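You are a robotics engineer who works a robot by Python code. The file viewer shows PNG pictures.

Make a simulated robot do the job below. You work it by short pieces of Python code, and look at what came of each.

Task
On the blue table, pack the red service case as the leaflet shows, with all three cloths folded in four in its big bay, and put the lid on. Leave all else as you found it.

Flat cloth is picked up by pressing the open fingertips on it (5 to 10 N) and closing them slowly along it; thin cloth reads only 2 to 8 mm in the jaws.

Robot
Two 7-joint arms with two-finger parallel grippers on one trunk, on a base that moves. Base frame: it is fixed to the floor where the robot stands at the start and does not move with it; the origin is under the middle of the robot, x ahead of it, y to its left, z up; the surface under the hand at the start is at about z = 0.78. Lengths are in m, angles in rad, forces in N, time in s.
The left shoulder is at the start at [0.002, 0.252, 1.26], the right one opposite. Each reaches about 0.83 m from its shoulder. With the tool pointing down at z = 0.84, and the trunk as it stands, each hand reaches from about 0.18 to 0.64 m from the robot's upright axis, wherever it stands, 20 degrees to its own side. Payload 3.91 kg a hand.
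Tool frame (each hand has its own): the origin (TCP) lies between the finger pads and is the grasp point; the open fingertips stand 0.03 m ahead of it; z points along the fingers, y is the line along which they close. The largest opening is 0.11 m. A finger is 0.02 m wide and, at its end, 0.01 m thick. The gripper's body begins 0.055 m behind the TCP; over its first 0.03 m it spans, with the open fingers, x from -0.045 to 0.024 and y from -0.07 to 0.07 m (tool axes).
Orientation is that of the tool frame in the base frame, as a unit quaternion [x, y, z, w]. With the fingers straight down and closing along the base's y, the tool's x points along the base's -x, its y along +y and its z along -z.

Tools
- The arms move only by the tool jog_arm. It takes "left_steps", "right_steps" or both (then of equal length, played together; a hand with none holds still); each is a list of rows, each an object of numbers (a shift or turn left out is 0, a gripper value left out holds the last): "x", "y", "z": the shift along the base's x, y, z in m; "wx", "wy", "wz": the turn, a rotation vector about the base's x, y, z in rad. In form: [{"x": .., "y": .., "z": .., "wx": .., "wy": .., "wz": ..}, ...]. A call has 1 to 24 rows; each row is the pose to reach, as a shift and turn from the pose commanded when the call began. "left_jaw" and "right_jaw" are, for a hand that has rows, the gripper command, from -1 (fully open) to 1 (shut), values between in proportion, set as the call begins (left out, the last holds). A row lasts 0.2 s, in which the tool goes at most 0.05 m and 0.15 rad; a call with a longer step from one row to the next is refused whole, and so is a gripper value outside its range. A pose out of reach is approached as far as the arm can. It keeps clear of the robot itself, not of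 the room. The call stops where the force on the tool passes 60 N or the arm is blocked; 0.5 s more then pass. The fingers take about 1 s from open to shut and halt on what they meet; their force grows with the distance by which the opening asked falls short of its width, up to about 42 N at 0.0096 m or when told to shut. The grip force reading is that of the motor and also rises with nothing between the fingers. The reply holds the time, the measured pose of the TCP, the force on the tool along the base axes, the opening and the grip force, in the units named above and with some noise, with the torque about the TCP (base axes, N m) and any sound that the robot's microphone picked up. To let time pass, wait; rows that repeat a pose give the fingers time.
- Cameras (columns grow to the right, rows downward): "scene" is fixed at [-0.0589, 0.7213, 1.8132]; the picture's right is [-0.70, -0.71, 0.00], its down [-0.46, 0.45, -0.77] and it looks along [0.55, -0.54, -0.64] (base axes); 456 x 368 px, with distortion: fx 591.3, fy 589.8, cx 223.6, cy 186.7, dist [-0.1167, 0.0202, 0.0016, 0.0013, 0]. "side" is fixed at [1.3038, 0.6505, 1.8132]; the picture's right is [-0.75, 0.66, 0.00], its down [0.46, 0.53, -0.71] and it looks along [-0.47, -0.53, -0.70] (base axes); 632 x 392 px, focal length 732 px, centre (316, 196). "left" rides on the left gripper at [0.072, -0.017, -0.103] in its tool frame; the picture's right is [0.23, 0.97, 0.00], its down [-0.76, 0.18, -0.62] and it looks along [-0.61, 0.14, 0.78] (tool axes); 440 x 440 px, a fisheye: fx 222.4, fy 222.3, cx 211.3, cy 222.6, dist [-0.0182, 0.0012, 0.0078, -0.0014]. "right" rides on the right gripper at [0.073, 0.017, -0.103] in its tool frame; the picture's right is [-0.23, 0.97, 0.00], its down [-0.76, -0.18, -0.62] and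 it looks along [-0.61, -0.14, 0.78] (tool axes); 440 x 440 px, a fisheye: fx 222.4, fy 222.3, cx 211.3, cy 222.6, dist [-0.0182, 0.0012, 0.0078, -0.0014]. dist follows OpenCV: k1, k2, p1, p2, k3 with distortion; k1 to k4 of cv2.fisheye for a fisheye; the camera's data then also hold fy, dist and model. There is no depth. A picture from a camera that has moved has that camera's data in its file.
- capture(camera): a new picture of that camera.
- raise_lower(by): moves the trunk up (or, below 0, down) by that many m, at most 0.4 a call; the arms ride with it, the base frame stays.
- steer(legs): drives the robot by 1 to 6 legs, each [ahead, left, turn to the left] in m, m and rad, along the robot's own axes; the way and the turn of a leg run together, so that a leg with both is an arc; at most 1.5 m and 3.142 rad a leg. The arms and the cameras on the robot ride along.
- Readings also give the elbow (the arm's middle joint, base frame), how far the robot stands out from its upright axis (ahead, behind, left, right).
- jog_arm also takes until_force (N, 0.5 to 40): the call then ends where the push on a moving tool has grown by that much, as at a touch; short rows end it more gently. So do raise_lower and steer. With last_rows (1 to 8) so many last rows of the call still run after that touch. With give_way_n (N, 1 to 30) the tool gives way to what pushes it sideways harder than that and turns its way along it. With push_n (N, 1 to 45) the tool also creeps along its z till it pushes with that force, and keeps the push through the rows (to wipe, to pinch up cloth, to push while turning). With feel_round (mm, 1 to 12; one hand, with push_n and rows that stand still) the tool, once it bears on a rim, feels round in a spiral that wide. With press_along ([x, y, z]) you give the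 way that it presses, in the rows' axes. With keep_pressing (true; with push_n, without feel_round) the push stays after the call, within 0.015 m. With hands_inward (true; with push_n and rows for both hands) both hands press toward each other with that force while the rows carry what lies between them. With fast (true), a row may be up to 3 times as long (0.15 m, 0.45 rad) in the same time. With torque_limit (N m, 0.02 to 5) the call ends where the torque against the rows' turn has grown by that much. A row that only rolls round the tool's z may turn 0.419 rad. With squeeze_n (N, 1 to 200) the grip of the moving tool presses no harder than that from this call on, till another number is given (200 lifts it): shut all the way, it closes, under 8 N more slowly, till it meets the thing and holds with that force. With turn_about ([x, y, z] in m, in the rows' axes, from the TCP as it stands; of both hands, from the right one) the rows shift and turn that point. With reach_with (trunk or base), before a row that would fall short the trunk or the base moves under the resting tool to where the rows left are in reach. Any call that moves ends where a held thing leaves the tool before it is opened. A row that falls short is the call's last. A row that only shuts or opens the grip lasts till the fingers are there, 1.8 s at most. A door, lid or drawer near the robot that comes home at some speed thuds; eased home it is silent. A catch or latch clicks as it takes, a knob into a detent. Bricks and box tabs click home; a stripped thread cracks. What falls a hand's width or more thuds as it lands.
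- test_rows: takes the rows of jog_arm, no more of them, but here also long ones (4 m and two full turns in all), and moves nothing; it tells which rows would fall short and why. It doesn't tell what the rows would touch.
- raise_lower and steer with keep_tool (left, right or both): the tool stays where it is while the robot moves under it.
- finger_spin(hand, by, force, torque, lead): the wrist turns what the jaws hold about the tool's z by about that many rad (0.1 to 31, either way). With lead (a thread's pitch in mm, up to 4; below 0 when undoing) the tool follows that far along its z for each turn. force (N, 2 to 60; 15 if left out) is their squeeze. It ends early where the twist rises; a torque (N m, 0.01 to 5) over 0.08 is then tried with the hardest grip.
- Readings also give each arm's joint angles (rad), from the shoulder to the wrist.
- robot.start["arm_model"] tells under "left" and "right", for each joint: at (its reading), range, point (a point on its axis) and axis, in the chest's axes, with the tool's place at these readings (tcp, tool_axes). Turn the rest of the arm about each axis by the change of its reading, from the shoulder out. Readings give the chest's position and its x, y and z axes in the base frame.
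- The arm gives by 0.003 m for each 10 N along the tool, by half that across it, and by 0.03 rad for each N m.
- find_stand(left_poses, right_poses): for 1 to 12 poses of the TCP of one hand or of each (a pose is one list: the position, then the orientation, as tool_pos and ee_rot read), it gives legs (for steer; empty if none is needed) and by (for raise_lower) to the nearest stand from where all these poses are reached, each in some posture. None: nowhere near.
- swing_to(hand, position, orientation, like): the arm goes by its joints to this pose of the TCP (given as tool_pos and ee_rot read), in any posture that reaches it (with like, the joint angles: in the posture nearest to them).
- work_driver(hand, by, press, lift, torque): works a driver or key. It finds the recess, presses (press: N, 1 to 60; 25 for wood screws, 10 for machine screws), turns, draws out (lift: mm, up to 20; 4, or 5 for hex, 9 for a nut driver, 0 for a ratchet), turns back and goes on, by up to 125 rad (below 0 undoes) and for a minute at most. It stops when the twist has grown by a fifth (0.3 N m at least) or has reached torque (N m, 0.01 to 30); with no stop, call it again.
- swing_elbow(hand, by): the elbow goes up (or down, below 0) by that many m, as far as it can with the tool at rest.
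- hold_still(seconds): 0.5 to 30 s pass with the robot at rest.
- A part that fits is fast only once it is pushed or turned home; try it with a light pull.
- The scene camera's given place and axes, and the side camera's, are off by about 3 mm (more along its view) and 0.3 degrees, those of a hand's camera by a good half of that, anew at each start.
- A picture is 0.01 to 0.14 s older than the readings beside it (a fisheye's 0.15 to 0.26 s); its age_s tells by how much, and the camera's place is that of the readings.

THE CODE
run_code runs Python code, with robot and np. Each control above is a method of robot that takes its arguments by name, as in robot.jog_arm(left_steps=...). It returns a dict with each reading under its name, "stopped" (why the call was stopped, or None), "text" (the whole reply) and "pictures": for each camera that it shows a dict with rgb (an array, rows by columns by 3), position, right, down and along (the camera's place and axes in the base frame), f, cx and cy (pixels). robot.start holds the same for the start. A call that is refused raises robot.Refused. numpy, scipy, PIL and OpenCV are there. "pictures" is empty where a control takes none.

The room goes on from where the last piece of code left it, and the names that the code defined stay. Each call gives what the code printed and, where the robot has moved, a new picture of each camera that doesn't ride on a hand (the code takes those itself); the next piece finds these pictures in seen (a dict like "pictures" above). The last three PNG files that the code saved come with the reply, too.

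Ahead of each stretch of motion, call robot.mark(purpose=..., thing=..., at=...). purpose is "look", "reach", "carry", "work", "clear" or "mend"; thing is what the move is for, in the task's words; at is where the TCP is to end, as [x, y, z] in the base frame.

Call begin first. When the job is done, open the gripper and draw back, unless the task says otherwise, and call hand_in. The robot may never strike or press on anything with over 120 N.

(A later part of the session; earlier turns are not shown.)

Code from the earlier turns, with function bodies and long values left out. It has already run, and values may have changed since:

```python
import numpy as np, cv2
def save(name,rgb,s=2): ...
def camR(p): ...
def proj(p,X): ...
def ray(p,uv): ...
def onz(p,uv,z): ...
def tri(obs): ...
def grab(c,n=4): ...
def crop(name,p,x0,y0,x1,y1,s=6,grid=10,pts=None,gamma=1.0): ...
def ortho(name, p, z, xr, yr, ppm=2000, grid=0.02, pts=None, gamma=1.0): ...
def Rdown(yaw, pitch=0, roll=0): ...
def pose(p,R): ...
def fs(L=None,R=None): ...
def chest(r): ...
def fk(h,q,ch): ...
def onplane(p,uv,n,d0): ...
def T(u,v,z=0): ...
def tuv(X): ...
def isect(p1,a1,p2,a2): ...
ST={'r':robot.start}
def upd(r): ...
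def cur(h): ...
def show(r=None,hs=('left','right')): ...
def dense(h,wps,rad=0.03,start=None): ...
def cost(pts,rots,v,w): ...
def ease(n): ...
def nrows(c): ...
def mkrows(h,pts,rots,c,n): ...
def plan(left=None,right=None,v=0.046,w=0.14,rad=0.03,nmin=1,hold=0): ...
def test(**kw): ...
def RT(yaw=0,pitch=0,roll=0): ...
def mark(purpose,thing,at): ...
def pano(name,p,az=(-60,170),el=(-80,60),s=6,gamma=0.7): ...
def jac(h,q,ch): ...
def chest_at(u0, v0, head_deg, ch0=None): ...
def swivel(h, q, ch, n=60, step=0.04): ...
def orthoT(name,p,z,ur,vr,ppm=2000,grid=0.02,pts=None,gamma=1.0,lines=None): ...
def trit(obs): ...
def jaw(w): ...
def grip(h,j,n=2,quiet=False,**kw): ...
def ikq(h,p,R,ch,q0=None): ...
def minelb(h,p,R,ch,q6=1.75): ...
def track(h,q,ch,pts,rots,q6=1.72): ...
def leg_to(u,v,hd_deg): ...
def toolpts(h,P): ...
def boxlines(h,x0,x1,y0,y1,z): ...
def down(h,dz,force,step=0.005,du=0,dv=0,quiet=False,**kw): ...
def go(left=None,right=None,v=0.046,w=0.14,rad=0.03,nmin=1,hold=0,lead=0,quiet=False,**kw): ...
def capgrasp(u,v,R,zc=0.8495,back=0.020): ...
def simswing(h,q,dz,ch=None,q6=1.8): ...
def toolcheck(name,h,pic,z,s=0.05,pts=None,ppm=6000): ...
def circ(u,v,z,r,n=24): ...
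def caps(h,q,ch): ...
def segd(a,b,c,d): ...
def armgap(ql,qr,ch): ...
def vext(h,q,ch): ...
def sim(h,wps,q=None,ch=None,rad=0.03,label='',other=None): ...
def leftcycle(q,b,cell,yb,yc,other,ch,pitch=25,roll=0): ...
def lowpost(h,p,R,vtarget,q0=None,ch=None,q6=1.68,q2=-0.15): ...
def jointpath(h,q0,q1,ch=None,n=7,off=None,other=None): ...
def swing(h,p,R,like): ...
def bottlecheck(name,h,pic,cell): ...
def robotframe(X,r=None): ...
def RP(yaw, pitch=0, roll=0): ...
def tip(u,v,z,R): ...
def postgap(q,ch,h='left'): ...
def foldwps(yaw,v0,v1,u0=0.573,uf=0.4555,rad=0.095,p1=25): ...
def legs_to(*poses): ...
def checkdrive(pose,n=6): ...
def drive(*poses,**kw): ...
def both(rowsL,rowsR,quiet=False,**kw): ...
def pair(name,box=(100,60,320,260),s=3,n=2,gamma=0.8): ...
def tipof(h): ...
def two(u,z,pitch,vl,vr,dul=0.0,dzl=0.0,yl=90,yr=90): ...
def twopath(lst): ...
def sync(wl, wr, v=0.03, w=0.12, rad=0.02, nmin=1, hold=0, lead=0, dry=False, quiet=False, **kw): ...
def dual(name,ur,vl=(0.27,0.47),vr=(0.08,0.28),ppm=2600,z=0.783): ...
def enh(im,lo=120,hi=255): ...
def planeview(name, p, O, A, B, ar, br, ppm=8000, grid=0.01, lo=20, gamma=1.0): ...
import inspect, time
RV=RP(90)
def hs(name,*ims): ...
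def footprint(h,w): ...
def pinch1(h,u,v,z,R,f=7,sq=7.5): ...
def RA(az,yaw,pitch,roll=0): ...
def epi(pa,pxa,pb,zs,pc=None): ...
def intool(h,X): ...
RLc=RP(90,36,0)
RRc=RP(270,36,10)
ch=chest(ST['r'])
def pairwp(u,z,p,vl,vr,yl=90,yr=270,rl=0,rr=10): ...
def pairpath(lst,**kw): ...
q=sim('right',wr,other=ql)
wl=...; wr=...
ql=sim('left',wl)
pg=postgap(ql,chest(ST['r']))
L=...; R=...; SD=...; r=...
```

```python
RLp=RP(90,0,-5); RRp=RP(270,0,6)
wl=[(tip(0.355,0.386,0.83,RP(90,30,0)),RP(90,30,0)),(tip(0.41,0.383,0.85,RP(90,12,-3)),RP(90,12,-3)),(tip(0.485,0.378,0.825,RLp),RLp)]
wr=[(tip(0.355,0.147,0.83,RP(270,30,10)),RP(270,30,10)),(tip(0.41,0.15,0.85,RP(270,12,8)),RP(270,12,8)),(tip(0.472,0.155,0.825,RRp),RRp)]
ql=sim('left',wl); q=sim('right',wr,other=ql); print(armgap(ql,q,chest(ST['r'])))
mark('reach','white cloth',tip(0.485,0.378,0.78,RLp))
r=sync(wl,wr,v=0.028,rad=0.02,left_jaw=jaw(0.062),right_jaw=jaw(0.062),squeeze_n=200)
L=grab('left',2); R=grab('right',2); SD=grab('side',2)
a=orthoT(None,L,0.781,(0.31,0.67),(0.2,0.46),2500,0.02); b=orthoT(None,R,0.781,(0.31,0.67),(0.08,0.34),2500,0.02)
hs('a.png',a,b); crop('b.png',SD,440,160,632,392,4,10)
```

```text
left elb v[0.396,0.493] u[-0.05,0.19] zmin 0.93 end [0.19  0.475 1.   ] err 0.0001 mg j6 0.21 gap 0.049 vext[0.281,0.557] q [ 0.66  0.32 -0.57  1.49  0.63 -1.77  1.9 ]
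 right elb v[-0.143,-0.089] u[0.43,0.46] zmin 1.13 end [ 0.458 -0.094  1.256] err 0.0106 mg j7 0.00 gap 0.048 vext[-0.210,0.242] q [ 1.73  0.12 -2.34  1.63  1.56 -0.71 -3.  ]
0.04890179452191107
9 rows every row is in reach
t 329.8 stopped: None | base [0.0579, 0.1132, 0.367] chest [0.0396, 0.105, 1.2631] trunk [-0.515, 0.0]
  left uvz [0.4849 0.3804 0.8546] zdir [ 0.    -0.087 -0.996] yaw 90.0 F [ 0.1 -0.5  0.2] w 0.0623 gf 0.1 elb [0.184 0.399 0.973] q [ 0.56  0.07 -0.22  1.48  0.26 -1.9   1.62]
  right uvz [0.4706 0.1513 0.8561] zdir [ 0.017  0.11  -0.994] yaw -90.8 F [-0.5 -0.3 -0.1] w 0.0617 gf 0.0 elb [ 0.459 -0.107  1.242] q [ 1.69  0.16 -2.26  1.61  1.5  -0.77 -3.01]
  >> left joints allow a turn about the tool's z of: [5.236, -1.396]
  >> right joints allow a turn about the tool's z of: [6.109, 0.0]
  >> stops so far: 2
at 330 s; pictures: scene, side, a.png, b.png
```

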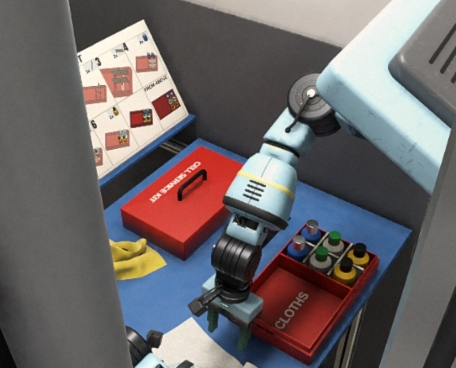

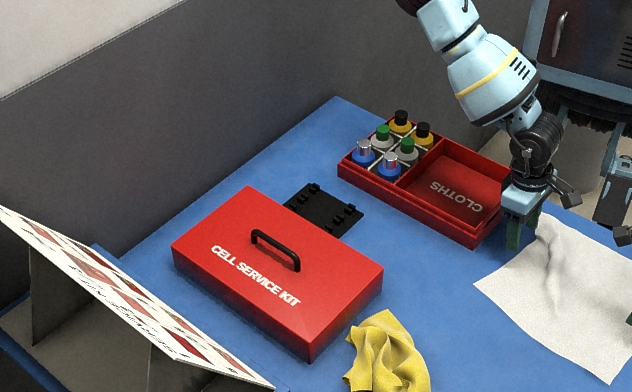

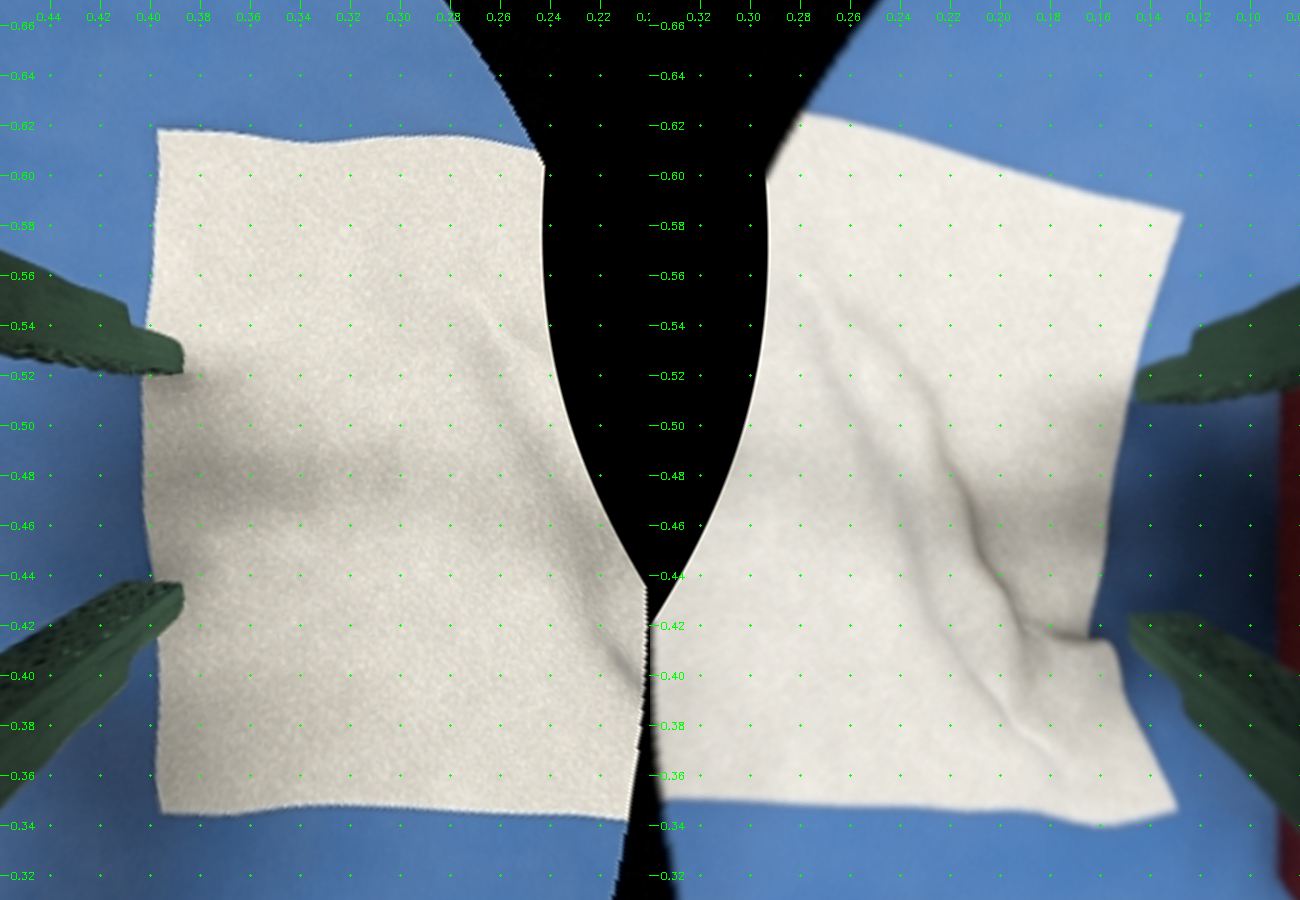

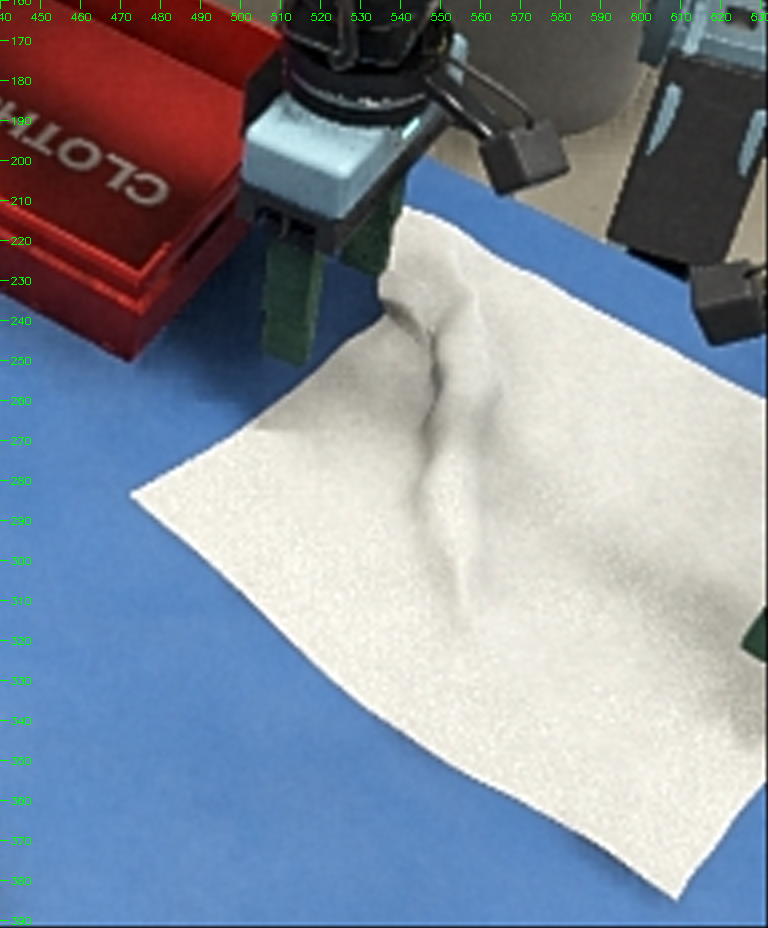

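```python
Rs=RP(232)
wr=[(tip(0.43,0.185,0.825,RP(250,0,3)),RP(250,0,3)),(tip(0.407,0.196,0.808,Rs),Rs),(tip(0.407,0.196,0.784,Rs),Rs)]
q=sim('right',wr)
mark('work','white cloth',wr[-1][0])
if test(right=wr):
    go(right=wr,v=0.022,rad=0.012,right_jaw=jaw(0.058),quiet=True)
    both(None,[dict(z=-0.001)]*3,push_n=4); print(tipof('right'))
    R=grab('right',1); a=orthoT(None,R,0.781,(0.31,0.62),(0.08,0.34),2500,0.02,lines=footprint('right',0.058))
    d=T(0.79*0.021,-0.616*0.021,0)
    both(None,[dict(x=float(d[0]*s),y=float(d[1]*s)) for s in (0.7,1,1)],right_jaw=jaw(0.10),push_n=4)
    R=grab('right',2); SD=grab('side',2)
    b=orthoT(None,R,0.781,(0.31,0.62),(0.08,0.34),2500,0.02)
    hs('a.png',a,b); crop('b.png',SD,440,160,632,392,4,10)
```

```text
right elb v[-0.101,-0.030] u[0.44,0.46] zmin 1.21 end [ 0.437 -0.03   1.212] err 0.0008 mg j7 0.00 gap 0.015 vext[-0.210,0.283] q [ 1.6  -0.08 -2.31  1.5   1.52 -0.83 -2.21]
7 rows: every row is in reach
t 332.4 stopped: None | base [0.0579, 0.1132, 0.367] chest [0.0398, 0.1051, 1.2628] trunk [-0.515, 0.0]
  right uvz [0.4084 0.1977 0.8115] zdir [-0.011  0.006 -1.   ] yaw -127.3 F [-1.4 -0.9  6.1] w 0.0577 gf 0.1 elb [ 0.439 -0.047  1.189] q [ 1.53 -0.02 -2.21  1.48  1.45 -0.92 -2.26]
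  >> right joints allow a turn about the tool's z of: [5.411, -0.698]
  >> stops so far: 2
[0.4081 0.1979 0.7815]
t 333.7 stopped: None | base [0.0579, 0.1132, 0.367] chest [0.0399, 0.1053, 1.2628] trunk [-0.515, 0.0]
  right uvz [0.4256 0.1845 0.8123] zdir [-0.013  0.012 -1.   ] yaw -127.5 F [-0.4  0.6  4.1] w 0.1004 gf 0.0 elb [ 0.444 -0.062  1.191] q [ 1.53  0.02 -2.21  1.48  1.46 -0.91 -2.31]
  >> right joints allow a turn about the tool's z of: [5.411, -0.698]
  >> stops so far: 2
at 334 s; pictures: scene, side, a.png, b.png
```

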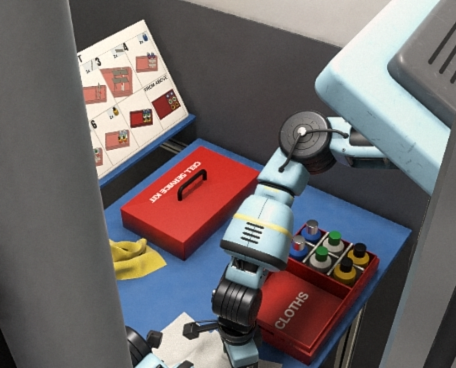

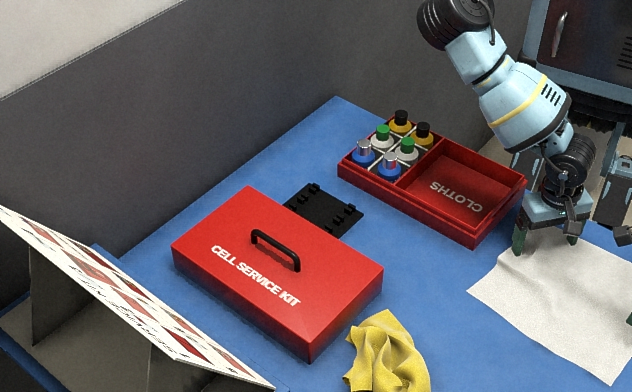

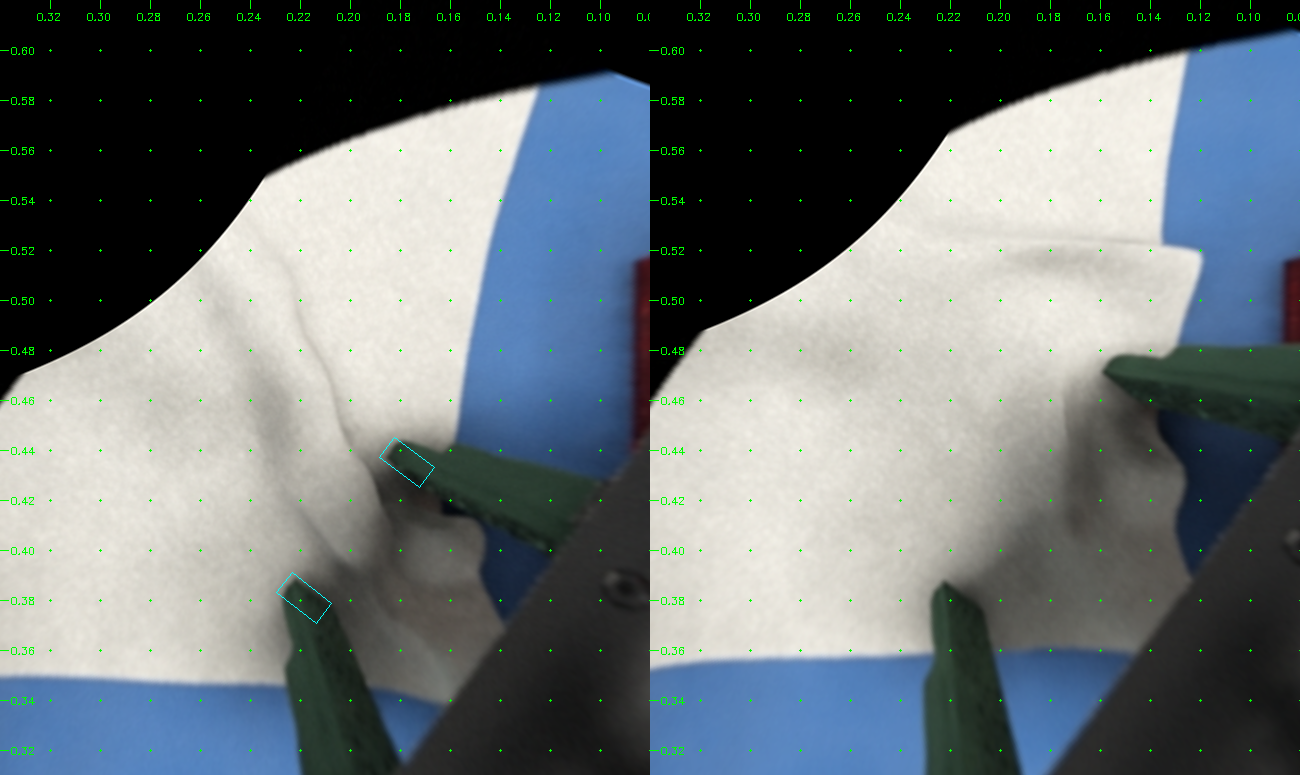

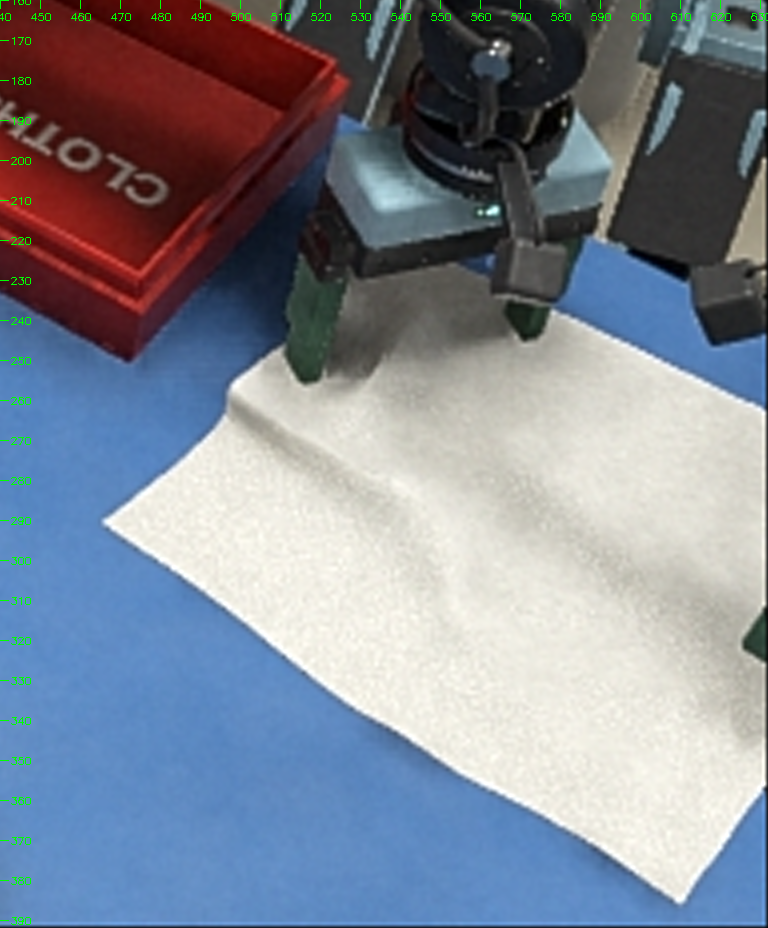

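```python
RRp=RP(268,0,6)
wr=[(tip(0.43,0.183,0.81,RP(236,0,1)),RP(236,0,1)),(tip(0.479,0.158,0.815,RRp),RRp)]
wl=[(tip(0.481,0.376,0.815,RLp),RLp)]
q=sim('right',wr); ql=sim('left',wl,other=q)
mark('reach','white cloth',tip(0.479,0.158,0.78,RRp))
if test(left=wl,right=wr):
    go(left=wl,right=wr,v=0.025,left_jaw=jaw(0.085),right_jaw=jaw(0.085))
    L=grab('left',2); R=grab('right',2); SD=grab('side',2)
    a=orthoT(None,L,0.781,(0.31,0.65),(0.2,0.46),2700,0.02,lines=footprint('left',0.085)); b=orthoT(None,R,0.781,(0.31,0.65),(0.08,0.34),2700,0.02,lines=footprint('right',0.085))
    hs('a.png',a,b)
```

```text
right elb v[-0.107,-0.062] u[0.44,0.46] zmin 1.19 end [ 0.458 -0.106  1.23 ] err 0.0134 mg j7 0.01 gap 0.021 vext[-0.210,0.271] q [ 1.65  0.16 -2.25  1.59  1.49 -0.78 -2.99]
 left elb v[0.413,0.473] u[0.18,0.19] zmin 0.97 end [0.185 0.472 0.995] err 0.0001 mg j6 0.13 gap 0.042 vext[0.283,0.537] q [ 0.64  0.31 -0.56  1.48  0.61 -1.76  1.89]
6 rows: right hand would fall short: row 6 (row 6: joint 7 at its end (1 is at the shoulder); short by 0.005 m and 0.052 rad; another posture of the arm reaches the last pose; with reach_with the robot looks for a place from which the rows are in reach)
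at 334 s; pictures: scene, side
```

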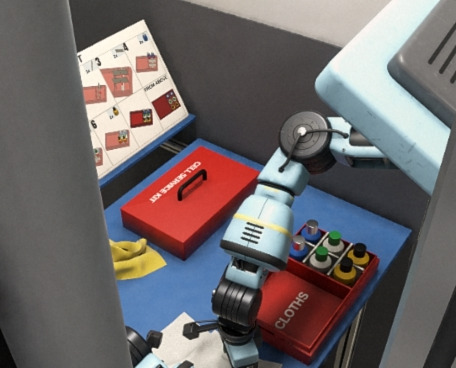

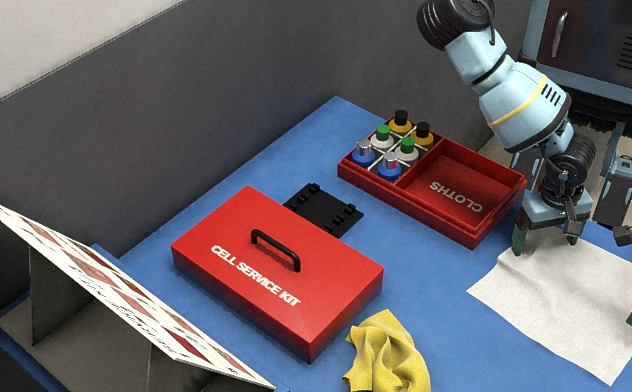

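```python
wr=[(tip(0.43,0.183,0.812,RP(222)),RP(222)),(tip(0.455,0.17,0.825,RP(155)),RP(155)),(tip(0.479,0.160,0.815,RV),RV)]
wl=[(tip(0.481,0.373,0.815,RV),RV)]
q=sim('right',wr); ql=sim('left',wl,other=q)
mark('reach','white cloth',tip(0.479,0.160,0.78,RV))
if test(left=wl,right=wr):
    go(left=wl,right=wr,v=0.025,left_jaw=jaw(0.085),right_jaw=jaw(0.085))
    L=grab('left',2); R=grab('right',2); SD=grab('side',2)
    a=orthoT(None,L,0.781,(0.31,0.65),(0.2,0.46),2700,0.02,lines=footprint('left',0.085)); b=orthoT(None,R,0.781,(0.31,0.65),(0.08,0.34),2700,0.02,lines=footprint('right',0.085))
    hs('a.png',a,b)
```

```text
right elb v[-0.100,-0.062] u[0.44,0.45] zmin 1.19 end [ 0.453 -0.1    1.2  ] err 0.0000 mg j3 0.36 gap 0.029 vext[-0.210,0.270] q [ 1.55  0.15 -2.1   1.46  1.48 -1.01  0.01]
 left elb v[0.413,0.474] u[0.18,0.19] zmin 0.97 end [0.191 0.472 0.999] err 0.0001 mg j6 0.13 gap 0.058 vext[0.270,0.539] q [ 0.67  0.32 -0.64  1.49  0.57 -1.77  1.95]
20 rows: every row is in reach
t 338.4 stopped: None | base [0.0579, 0.1132, 0.367] chest [0.0401, 0.1052, 1.2628] trunk [-0.515, 0.0]
  left uvz [0.4811 0.3735 0.8451] zdir [-0.003 -0.003 -1.   ] yaw 90.0 F [ 0.5 -0.3  0.4] w 0.0853 gf 0.1 elb [0.18  0.393 0.969] q [ 0.54  0.06 -0.28  1.49  0.18 -1.88  1.66]
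  right uvz [0.4781 0.1599 0.8432] zdir [ 0.002  0.004 -1.   ] yaw 90.3 F [-0.4 -0.  -0.1] w 0.0846 gf 0.0 elb [ 0.453 -0.1    1.199] q [ 1.55  0.15 -2.1   1.46  1.47 -1.01  0.02]
  >> left joints allow a turn about the tool's z of: [5.236, -1.222]
  >> right joints allow a turn about the tool's z of: [2.967, -2.967]
  >> stops so far: 2
at 338 s; pictures: scene, side, a.png
```

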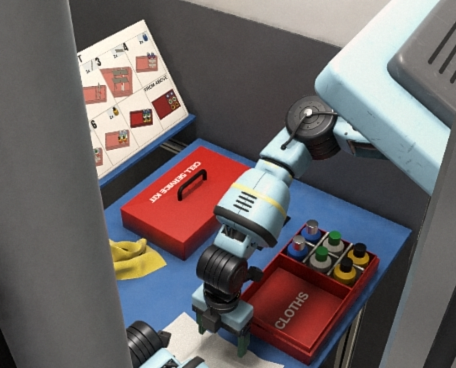

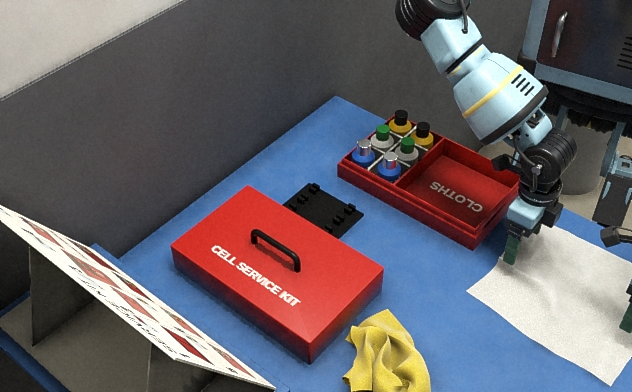

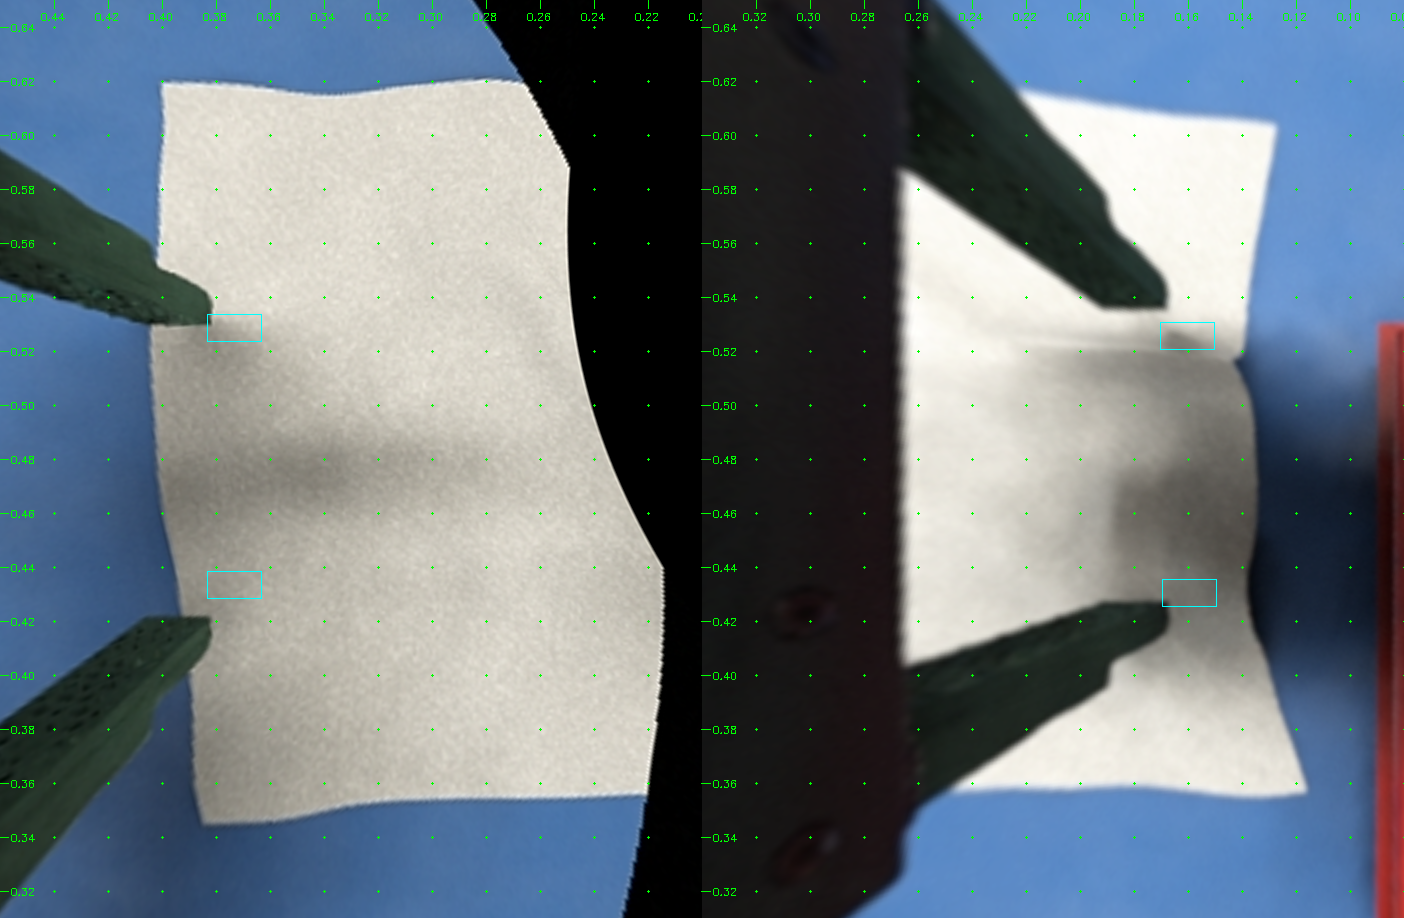

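```python
def pinch2(pl,pr,f=7,sq=7.5):
    go(left=[pl],right=[pr],v=0.02,quiet=True)
    rows=[dict(z=-0.001) for i in range(4)]
    both(rows,rows,push_n=f,quiet=True)
    Fl=ST['r']['left_force'][2]; Fr=ST['r']['right_force'][2]; print('pressed',tipof('left'),tipof('right'),Fl,Fr)
    if Fl>4 and Fr>4:
        both([{},{}],[{},{}],push_n=f,left_jaw=1.0,right_jaw=1.0,squeeze_n=sq)
pinch2((tip(0.4825,0.369,0.785,RV),RV),(tip(0.4795,0.160,0.7845,RV),RV))
L=grab('left',2); R=grab('right',2); SD=grab('side',2)
a=orthoT(None,L,0.781,(0.35,0.61),(0.2,0.46),2700,0.02); b=orthoT(None,R,0.781,(0.35,0.61),(0.08,0.34),2700,0.02)
hs('a.png',a,b); crop('b.png',SD,440,160,632,392,4,10)
```

```text
pressed [0.4834 0.3686 0.7812] [0.4795 0.1604 0.7815] 8.9 9.2
t 346.0 stopped: None | base [0.0579, 0.1132, 0.367] chest [0.0393, 0.1048, 1.2628] trunk [-0.515, 0.0]
  left uvz [0.4832 0.3681 0.8113] zdir [ 0.006  0.002 -1.   ] yaw 90.0 F [-1.1  0.2  5.9] w 0.0127 gf 7.4 elb [0.177 0.388 0.966] q [ 0.52  0.05 -0.29  1.4   0.16 -1.78  1.65]
  right uvz [0.4793 0.1611 0.8113] zdir [ 0.002  0.004 -1.   ] yaw 89.8 F [-0.7 -1.1  7.6] w 0.0081 gf 5.6 elb [ 0.446 -0.094  1.174] q [ 1.47  0.12 -2.1   1.37  1.44 -0.98 -0.01]
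  >> left joints allow a turn about the tool's z of: [5.236, -1.222]
  >> right joints allow a turn about the tool's z of: [3.142, -2.967]
  >> stops so far: 2
at 346 s; pictures: scene, side, a.png, b.png
```

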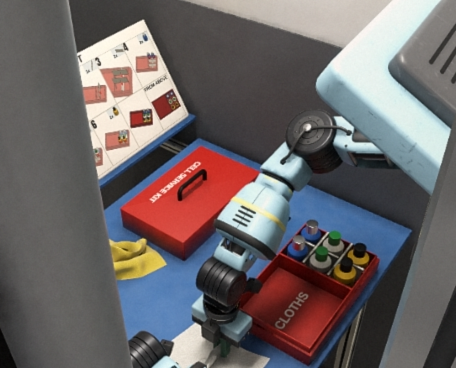

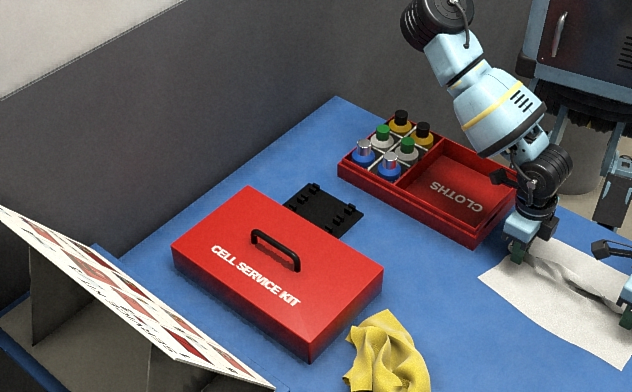

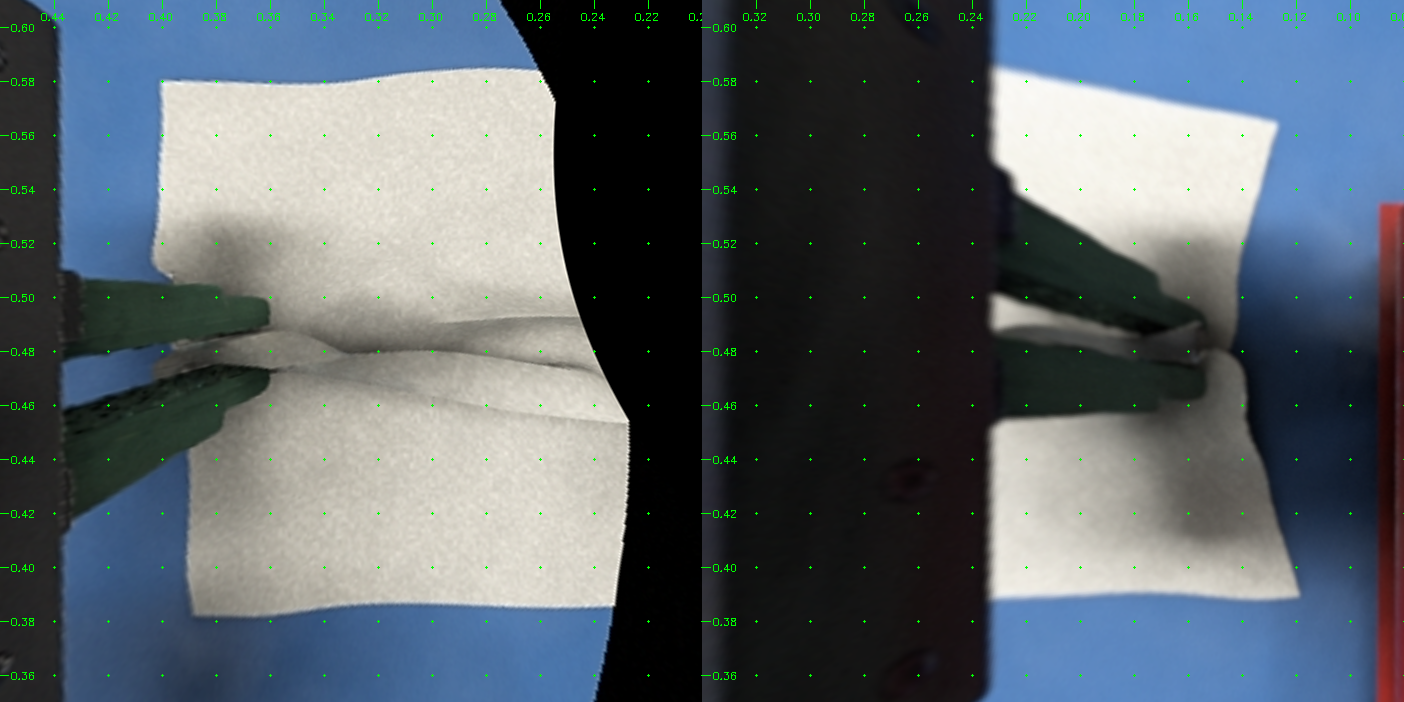

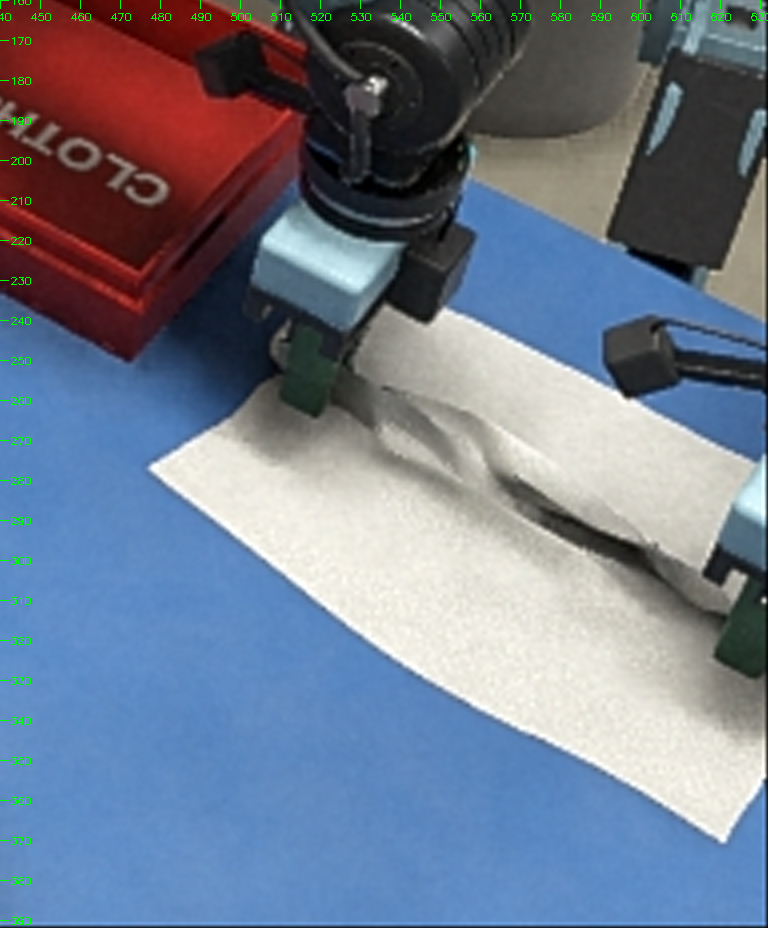

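```python
l=grab('left',2); r=grab('right',2); sd=grab('side',3); sc=grab('scene',3)
hs('a.png',crop(None,l,0,0,440,440,1.6,40),crop(None,r,0,0,440,440,1.6,40))
crop('b.png',sd,0,0,632,392,2,40)
crop('c.png',sc,0,0,456,368,2.4,40)
```

```text
at 346 s; pictures: a.png, b.png, c.png
```

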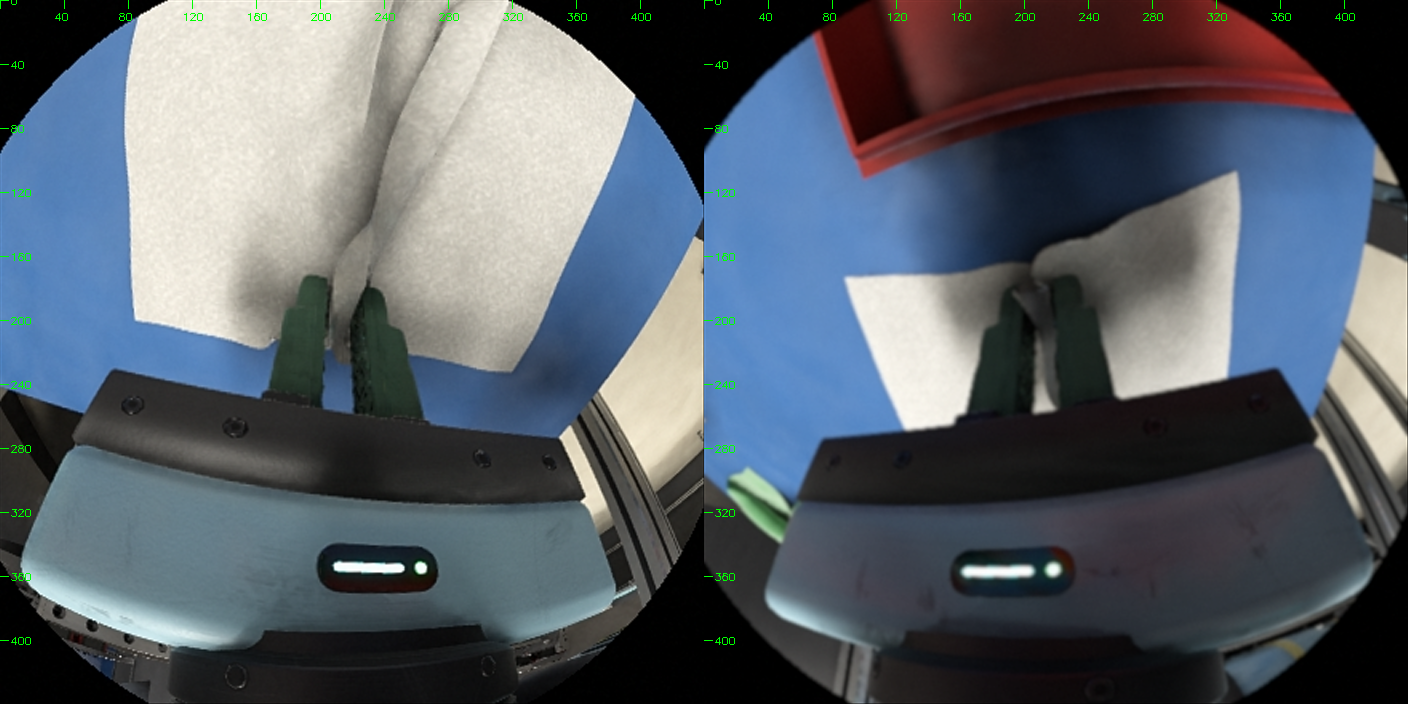

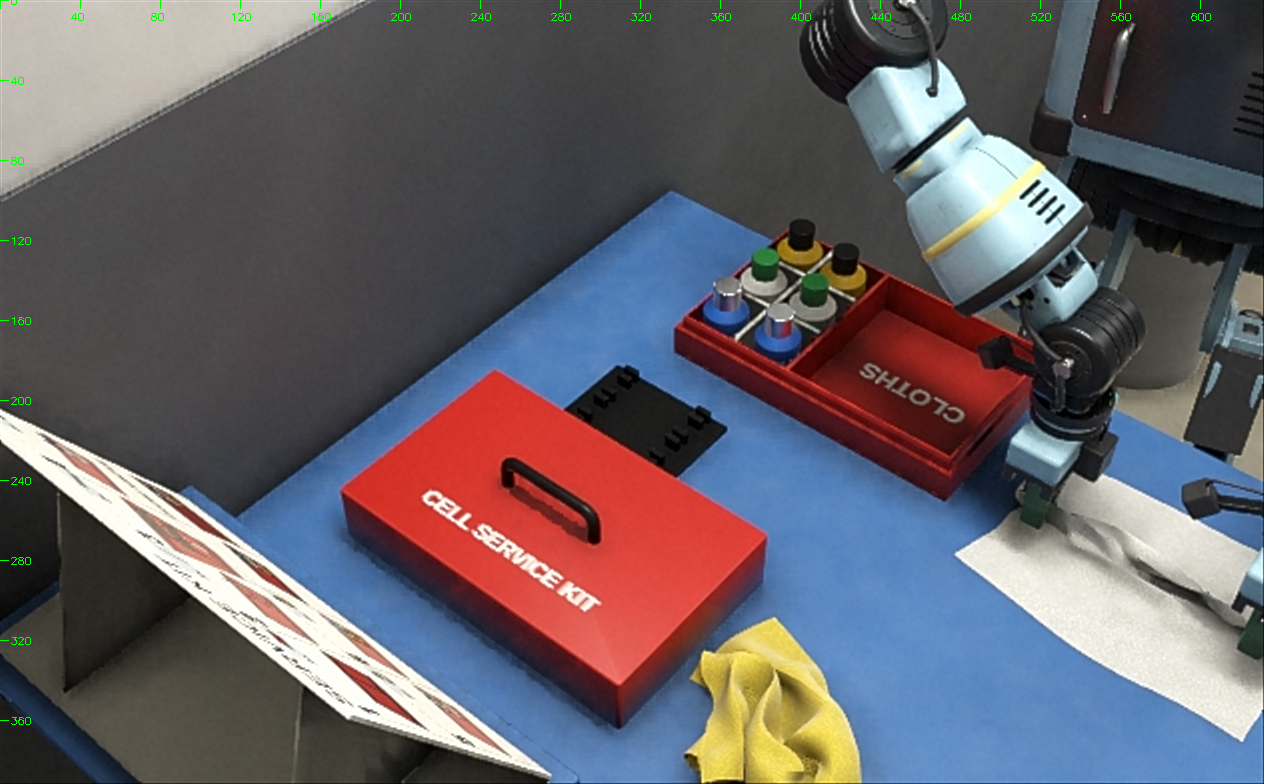

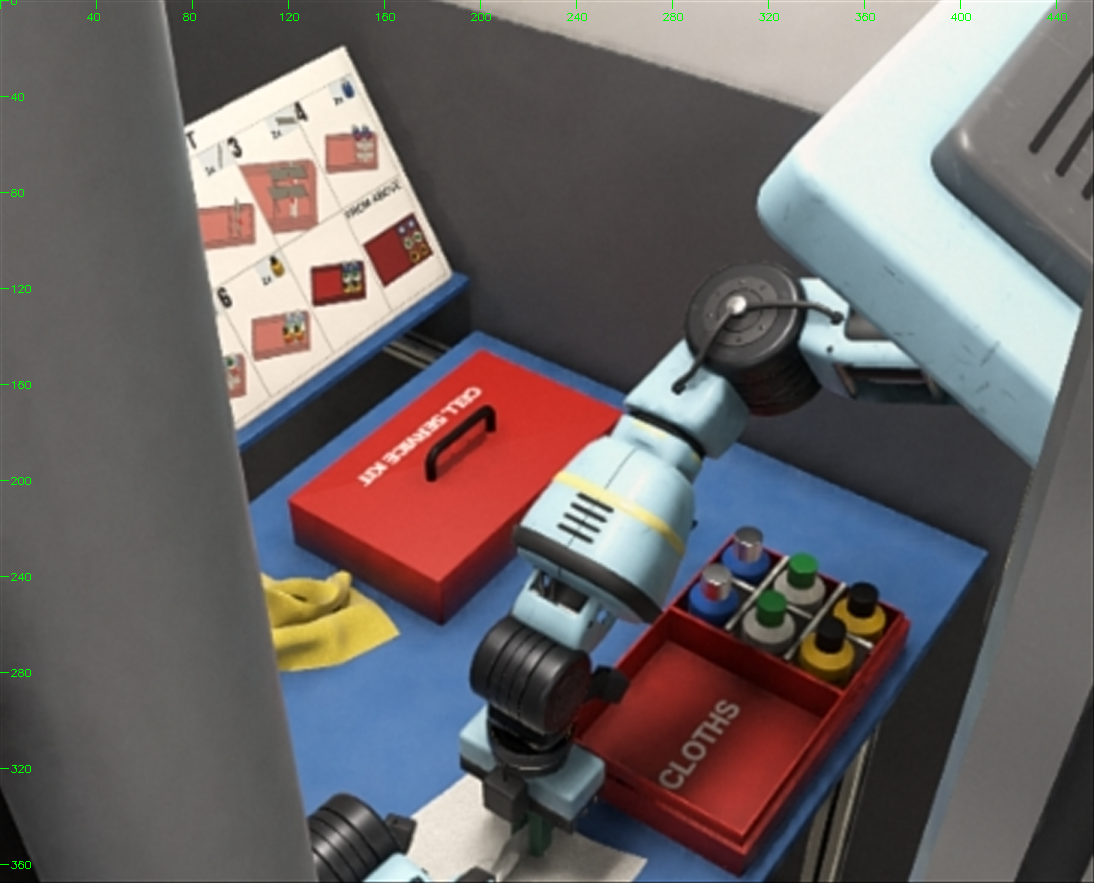

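```python
show()
```

```text
t 346.0 stopped: None | base [0.0579, 0.1132, 0.367] chest [0.0393, 0.1048, 1.2628] trunk [-0.515, 0.0]
  left uvz [0.4832 0.3681 0.8113] zdir [ 0.006  0.002 -1.   ] yaw 90.0 F [-1.1  0.2  5.9] w 0.0127 gf 7.4 elb [0.177 0.388 0.966] q [ 0.52  0.05 -0.29  1.4   0.16 -1.78  1.65]
  right uvz [0.4793 0.1611 0.8113] zdir [ 0.002  0.004 -1.   ] yaw 89.8 F [-0.7 -1.1  7.6] w 0.0081 gf 5.6 elb [ 0.446 -0.094  1.174] q [ 1.47  0.12 -2.1   1.37  1.44 -0.98 -0.01]
  >> left joints allow a turn about the tool's z of: [5.236, -1.222]
  >> right joints allow a turn about the tool's z of: [3.142, -2.967]
  >> stops so far: 2
at 346 s; pictures: none, as the robot has not moved
```

```python
def rotpair(uc,vc,z,a,pitch=0,d=0.206,yl=90,yr=90,pl=None):
    e=np.array([-np.sin(np.radians(a)),np.cos(np.radians(a))])*d/2
    A=RA(a,yl,pitch if pl is None else pl); B=RA(a,yr,pitch)
    return (tip(uc+e[0],vc+e[1],z,A),A),(tip(uc-e[0],vc-e[1],z,B),B)
def rotpath(lst,**kw):
    a=[rotpair(*x,**kw) for x in lst]; return [x[0] for x in a],[x[1] for x in a]
lst=[(0.481,0.2646,0.86,0,0),(0.481,0.2646,0.935,-5,0),(0.481,0.275,0.945,-30,0),(0.481,0.29,0.945,-60,-5),(0.481,0.31,0.945,-90,-10)]
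wl,wr=rotpath(lst)
print([np.round(tuv(w[1].apply([0,0,1])),2) for w in wl])
qr=sim('right',wr); ql=sim('left',wl,other=qr); print('gap',armgap(ql,qr,chest(ST['r'])))
lst2=[(0.481,0.31,0.905,-90,-10),(0.481,0.275,0.887,-90,-15),(0.481,0.185,0.803,-90,-20),(0.481,0.175,0.795,-90,-20)]
wl2,wr2=rotpath(lst2)
qr2=sim('right',wr2,q=qr,other=ql); ql2=sim('left',wl2,q=ql,other=qr2); print('gap',armgap(ql2,qr2,chest(ST['r'])))
print([np.round(tuv(w[1].apply([0,0,1])),2) for w in wl2])
```

```text
[array([ 0.,  0., -1.]), array([ 0.,  0., -1.]), array([ 0.,  0., -1.]), array([-0.04,  0.08, -1.  ]), array([ 0.  ,  0.17, -0.98])]
 right elb v[-0.121,-0.016] u[0.43,0.46] zmin 1.17 end [ 0.435 -0.016  1.259] err 0.0000 mg j2 0.30 gap -0.023 vext[-0.210,0.373] q [ 1.71 -0.11 -1.89  1.56  1.54 -1.08  1.89]
 left elb v[0.395,0.543] u[0.18,0.33] zmin 0.97 end [0.328 0.445 1.166] err 0.0000 mg j6 0.24 gap -0.028 vext[0.209,0.608] q [ 1.38  0.18 -1.33  1.12  1.08 -1.7   0.67]
gap -0.0045626170365877655
 right elb v[-0.148,-0.013] u[0.43,0.45] zmin 1.17 end [ 0.449 -0.148  1.172] err 0.0000 mg j2 0.29 gap -0.005 vext[-0.213,0.373] q [ 1.47  0.28 -2.17  1.84  0.93 -0.71  2.09]
 left elb v[0.250,0.445] u[0.31,0.33] zmin 1.12 end [0.311 0.25  1.123] err 0.0322 mg j2 0.01 gap 0.007 vext[0.070,0.510] q [ 1.2  -0.39 -1.48  0.29  0.86 -1.4   0.61]
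gap 0.006993414222233513
[array([ 0.  ,  0.17, -0.98]), array([-0.  ,  0.26, -0.97]), array([-0.  ,  0.34, -0.94]), array([-0.  ,  0.34, -0.94])]
at 346 s; pictures: none, as the robot has not moved
```

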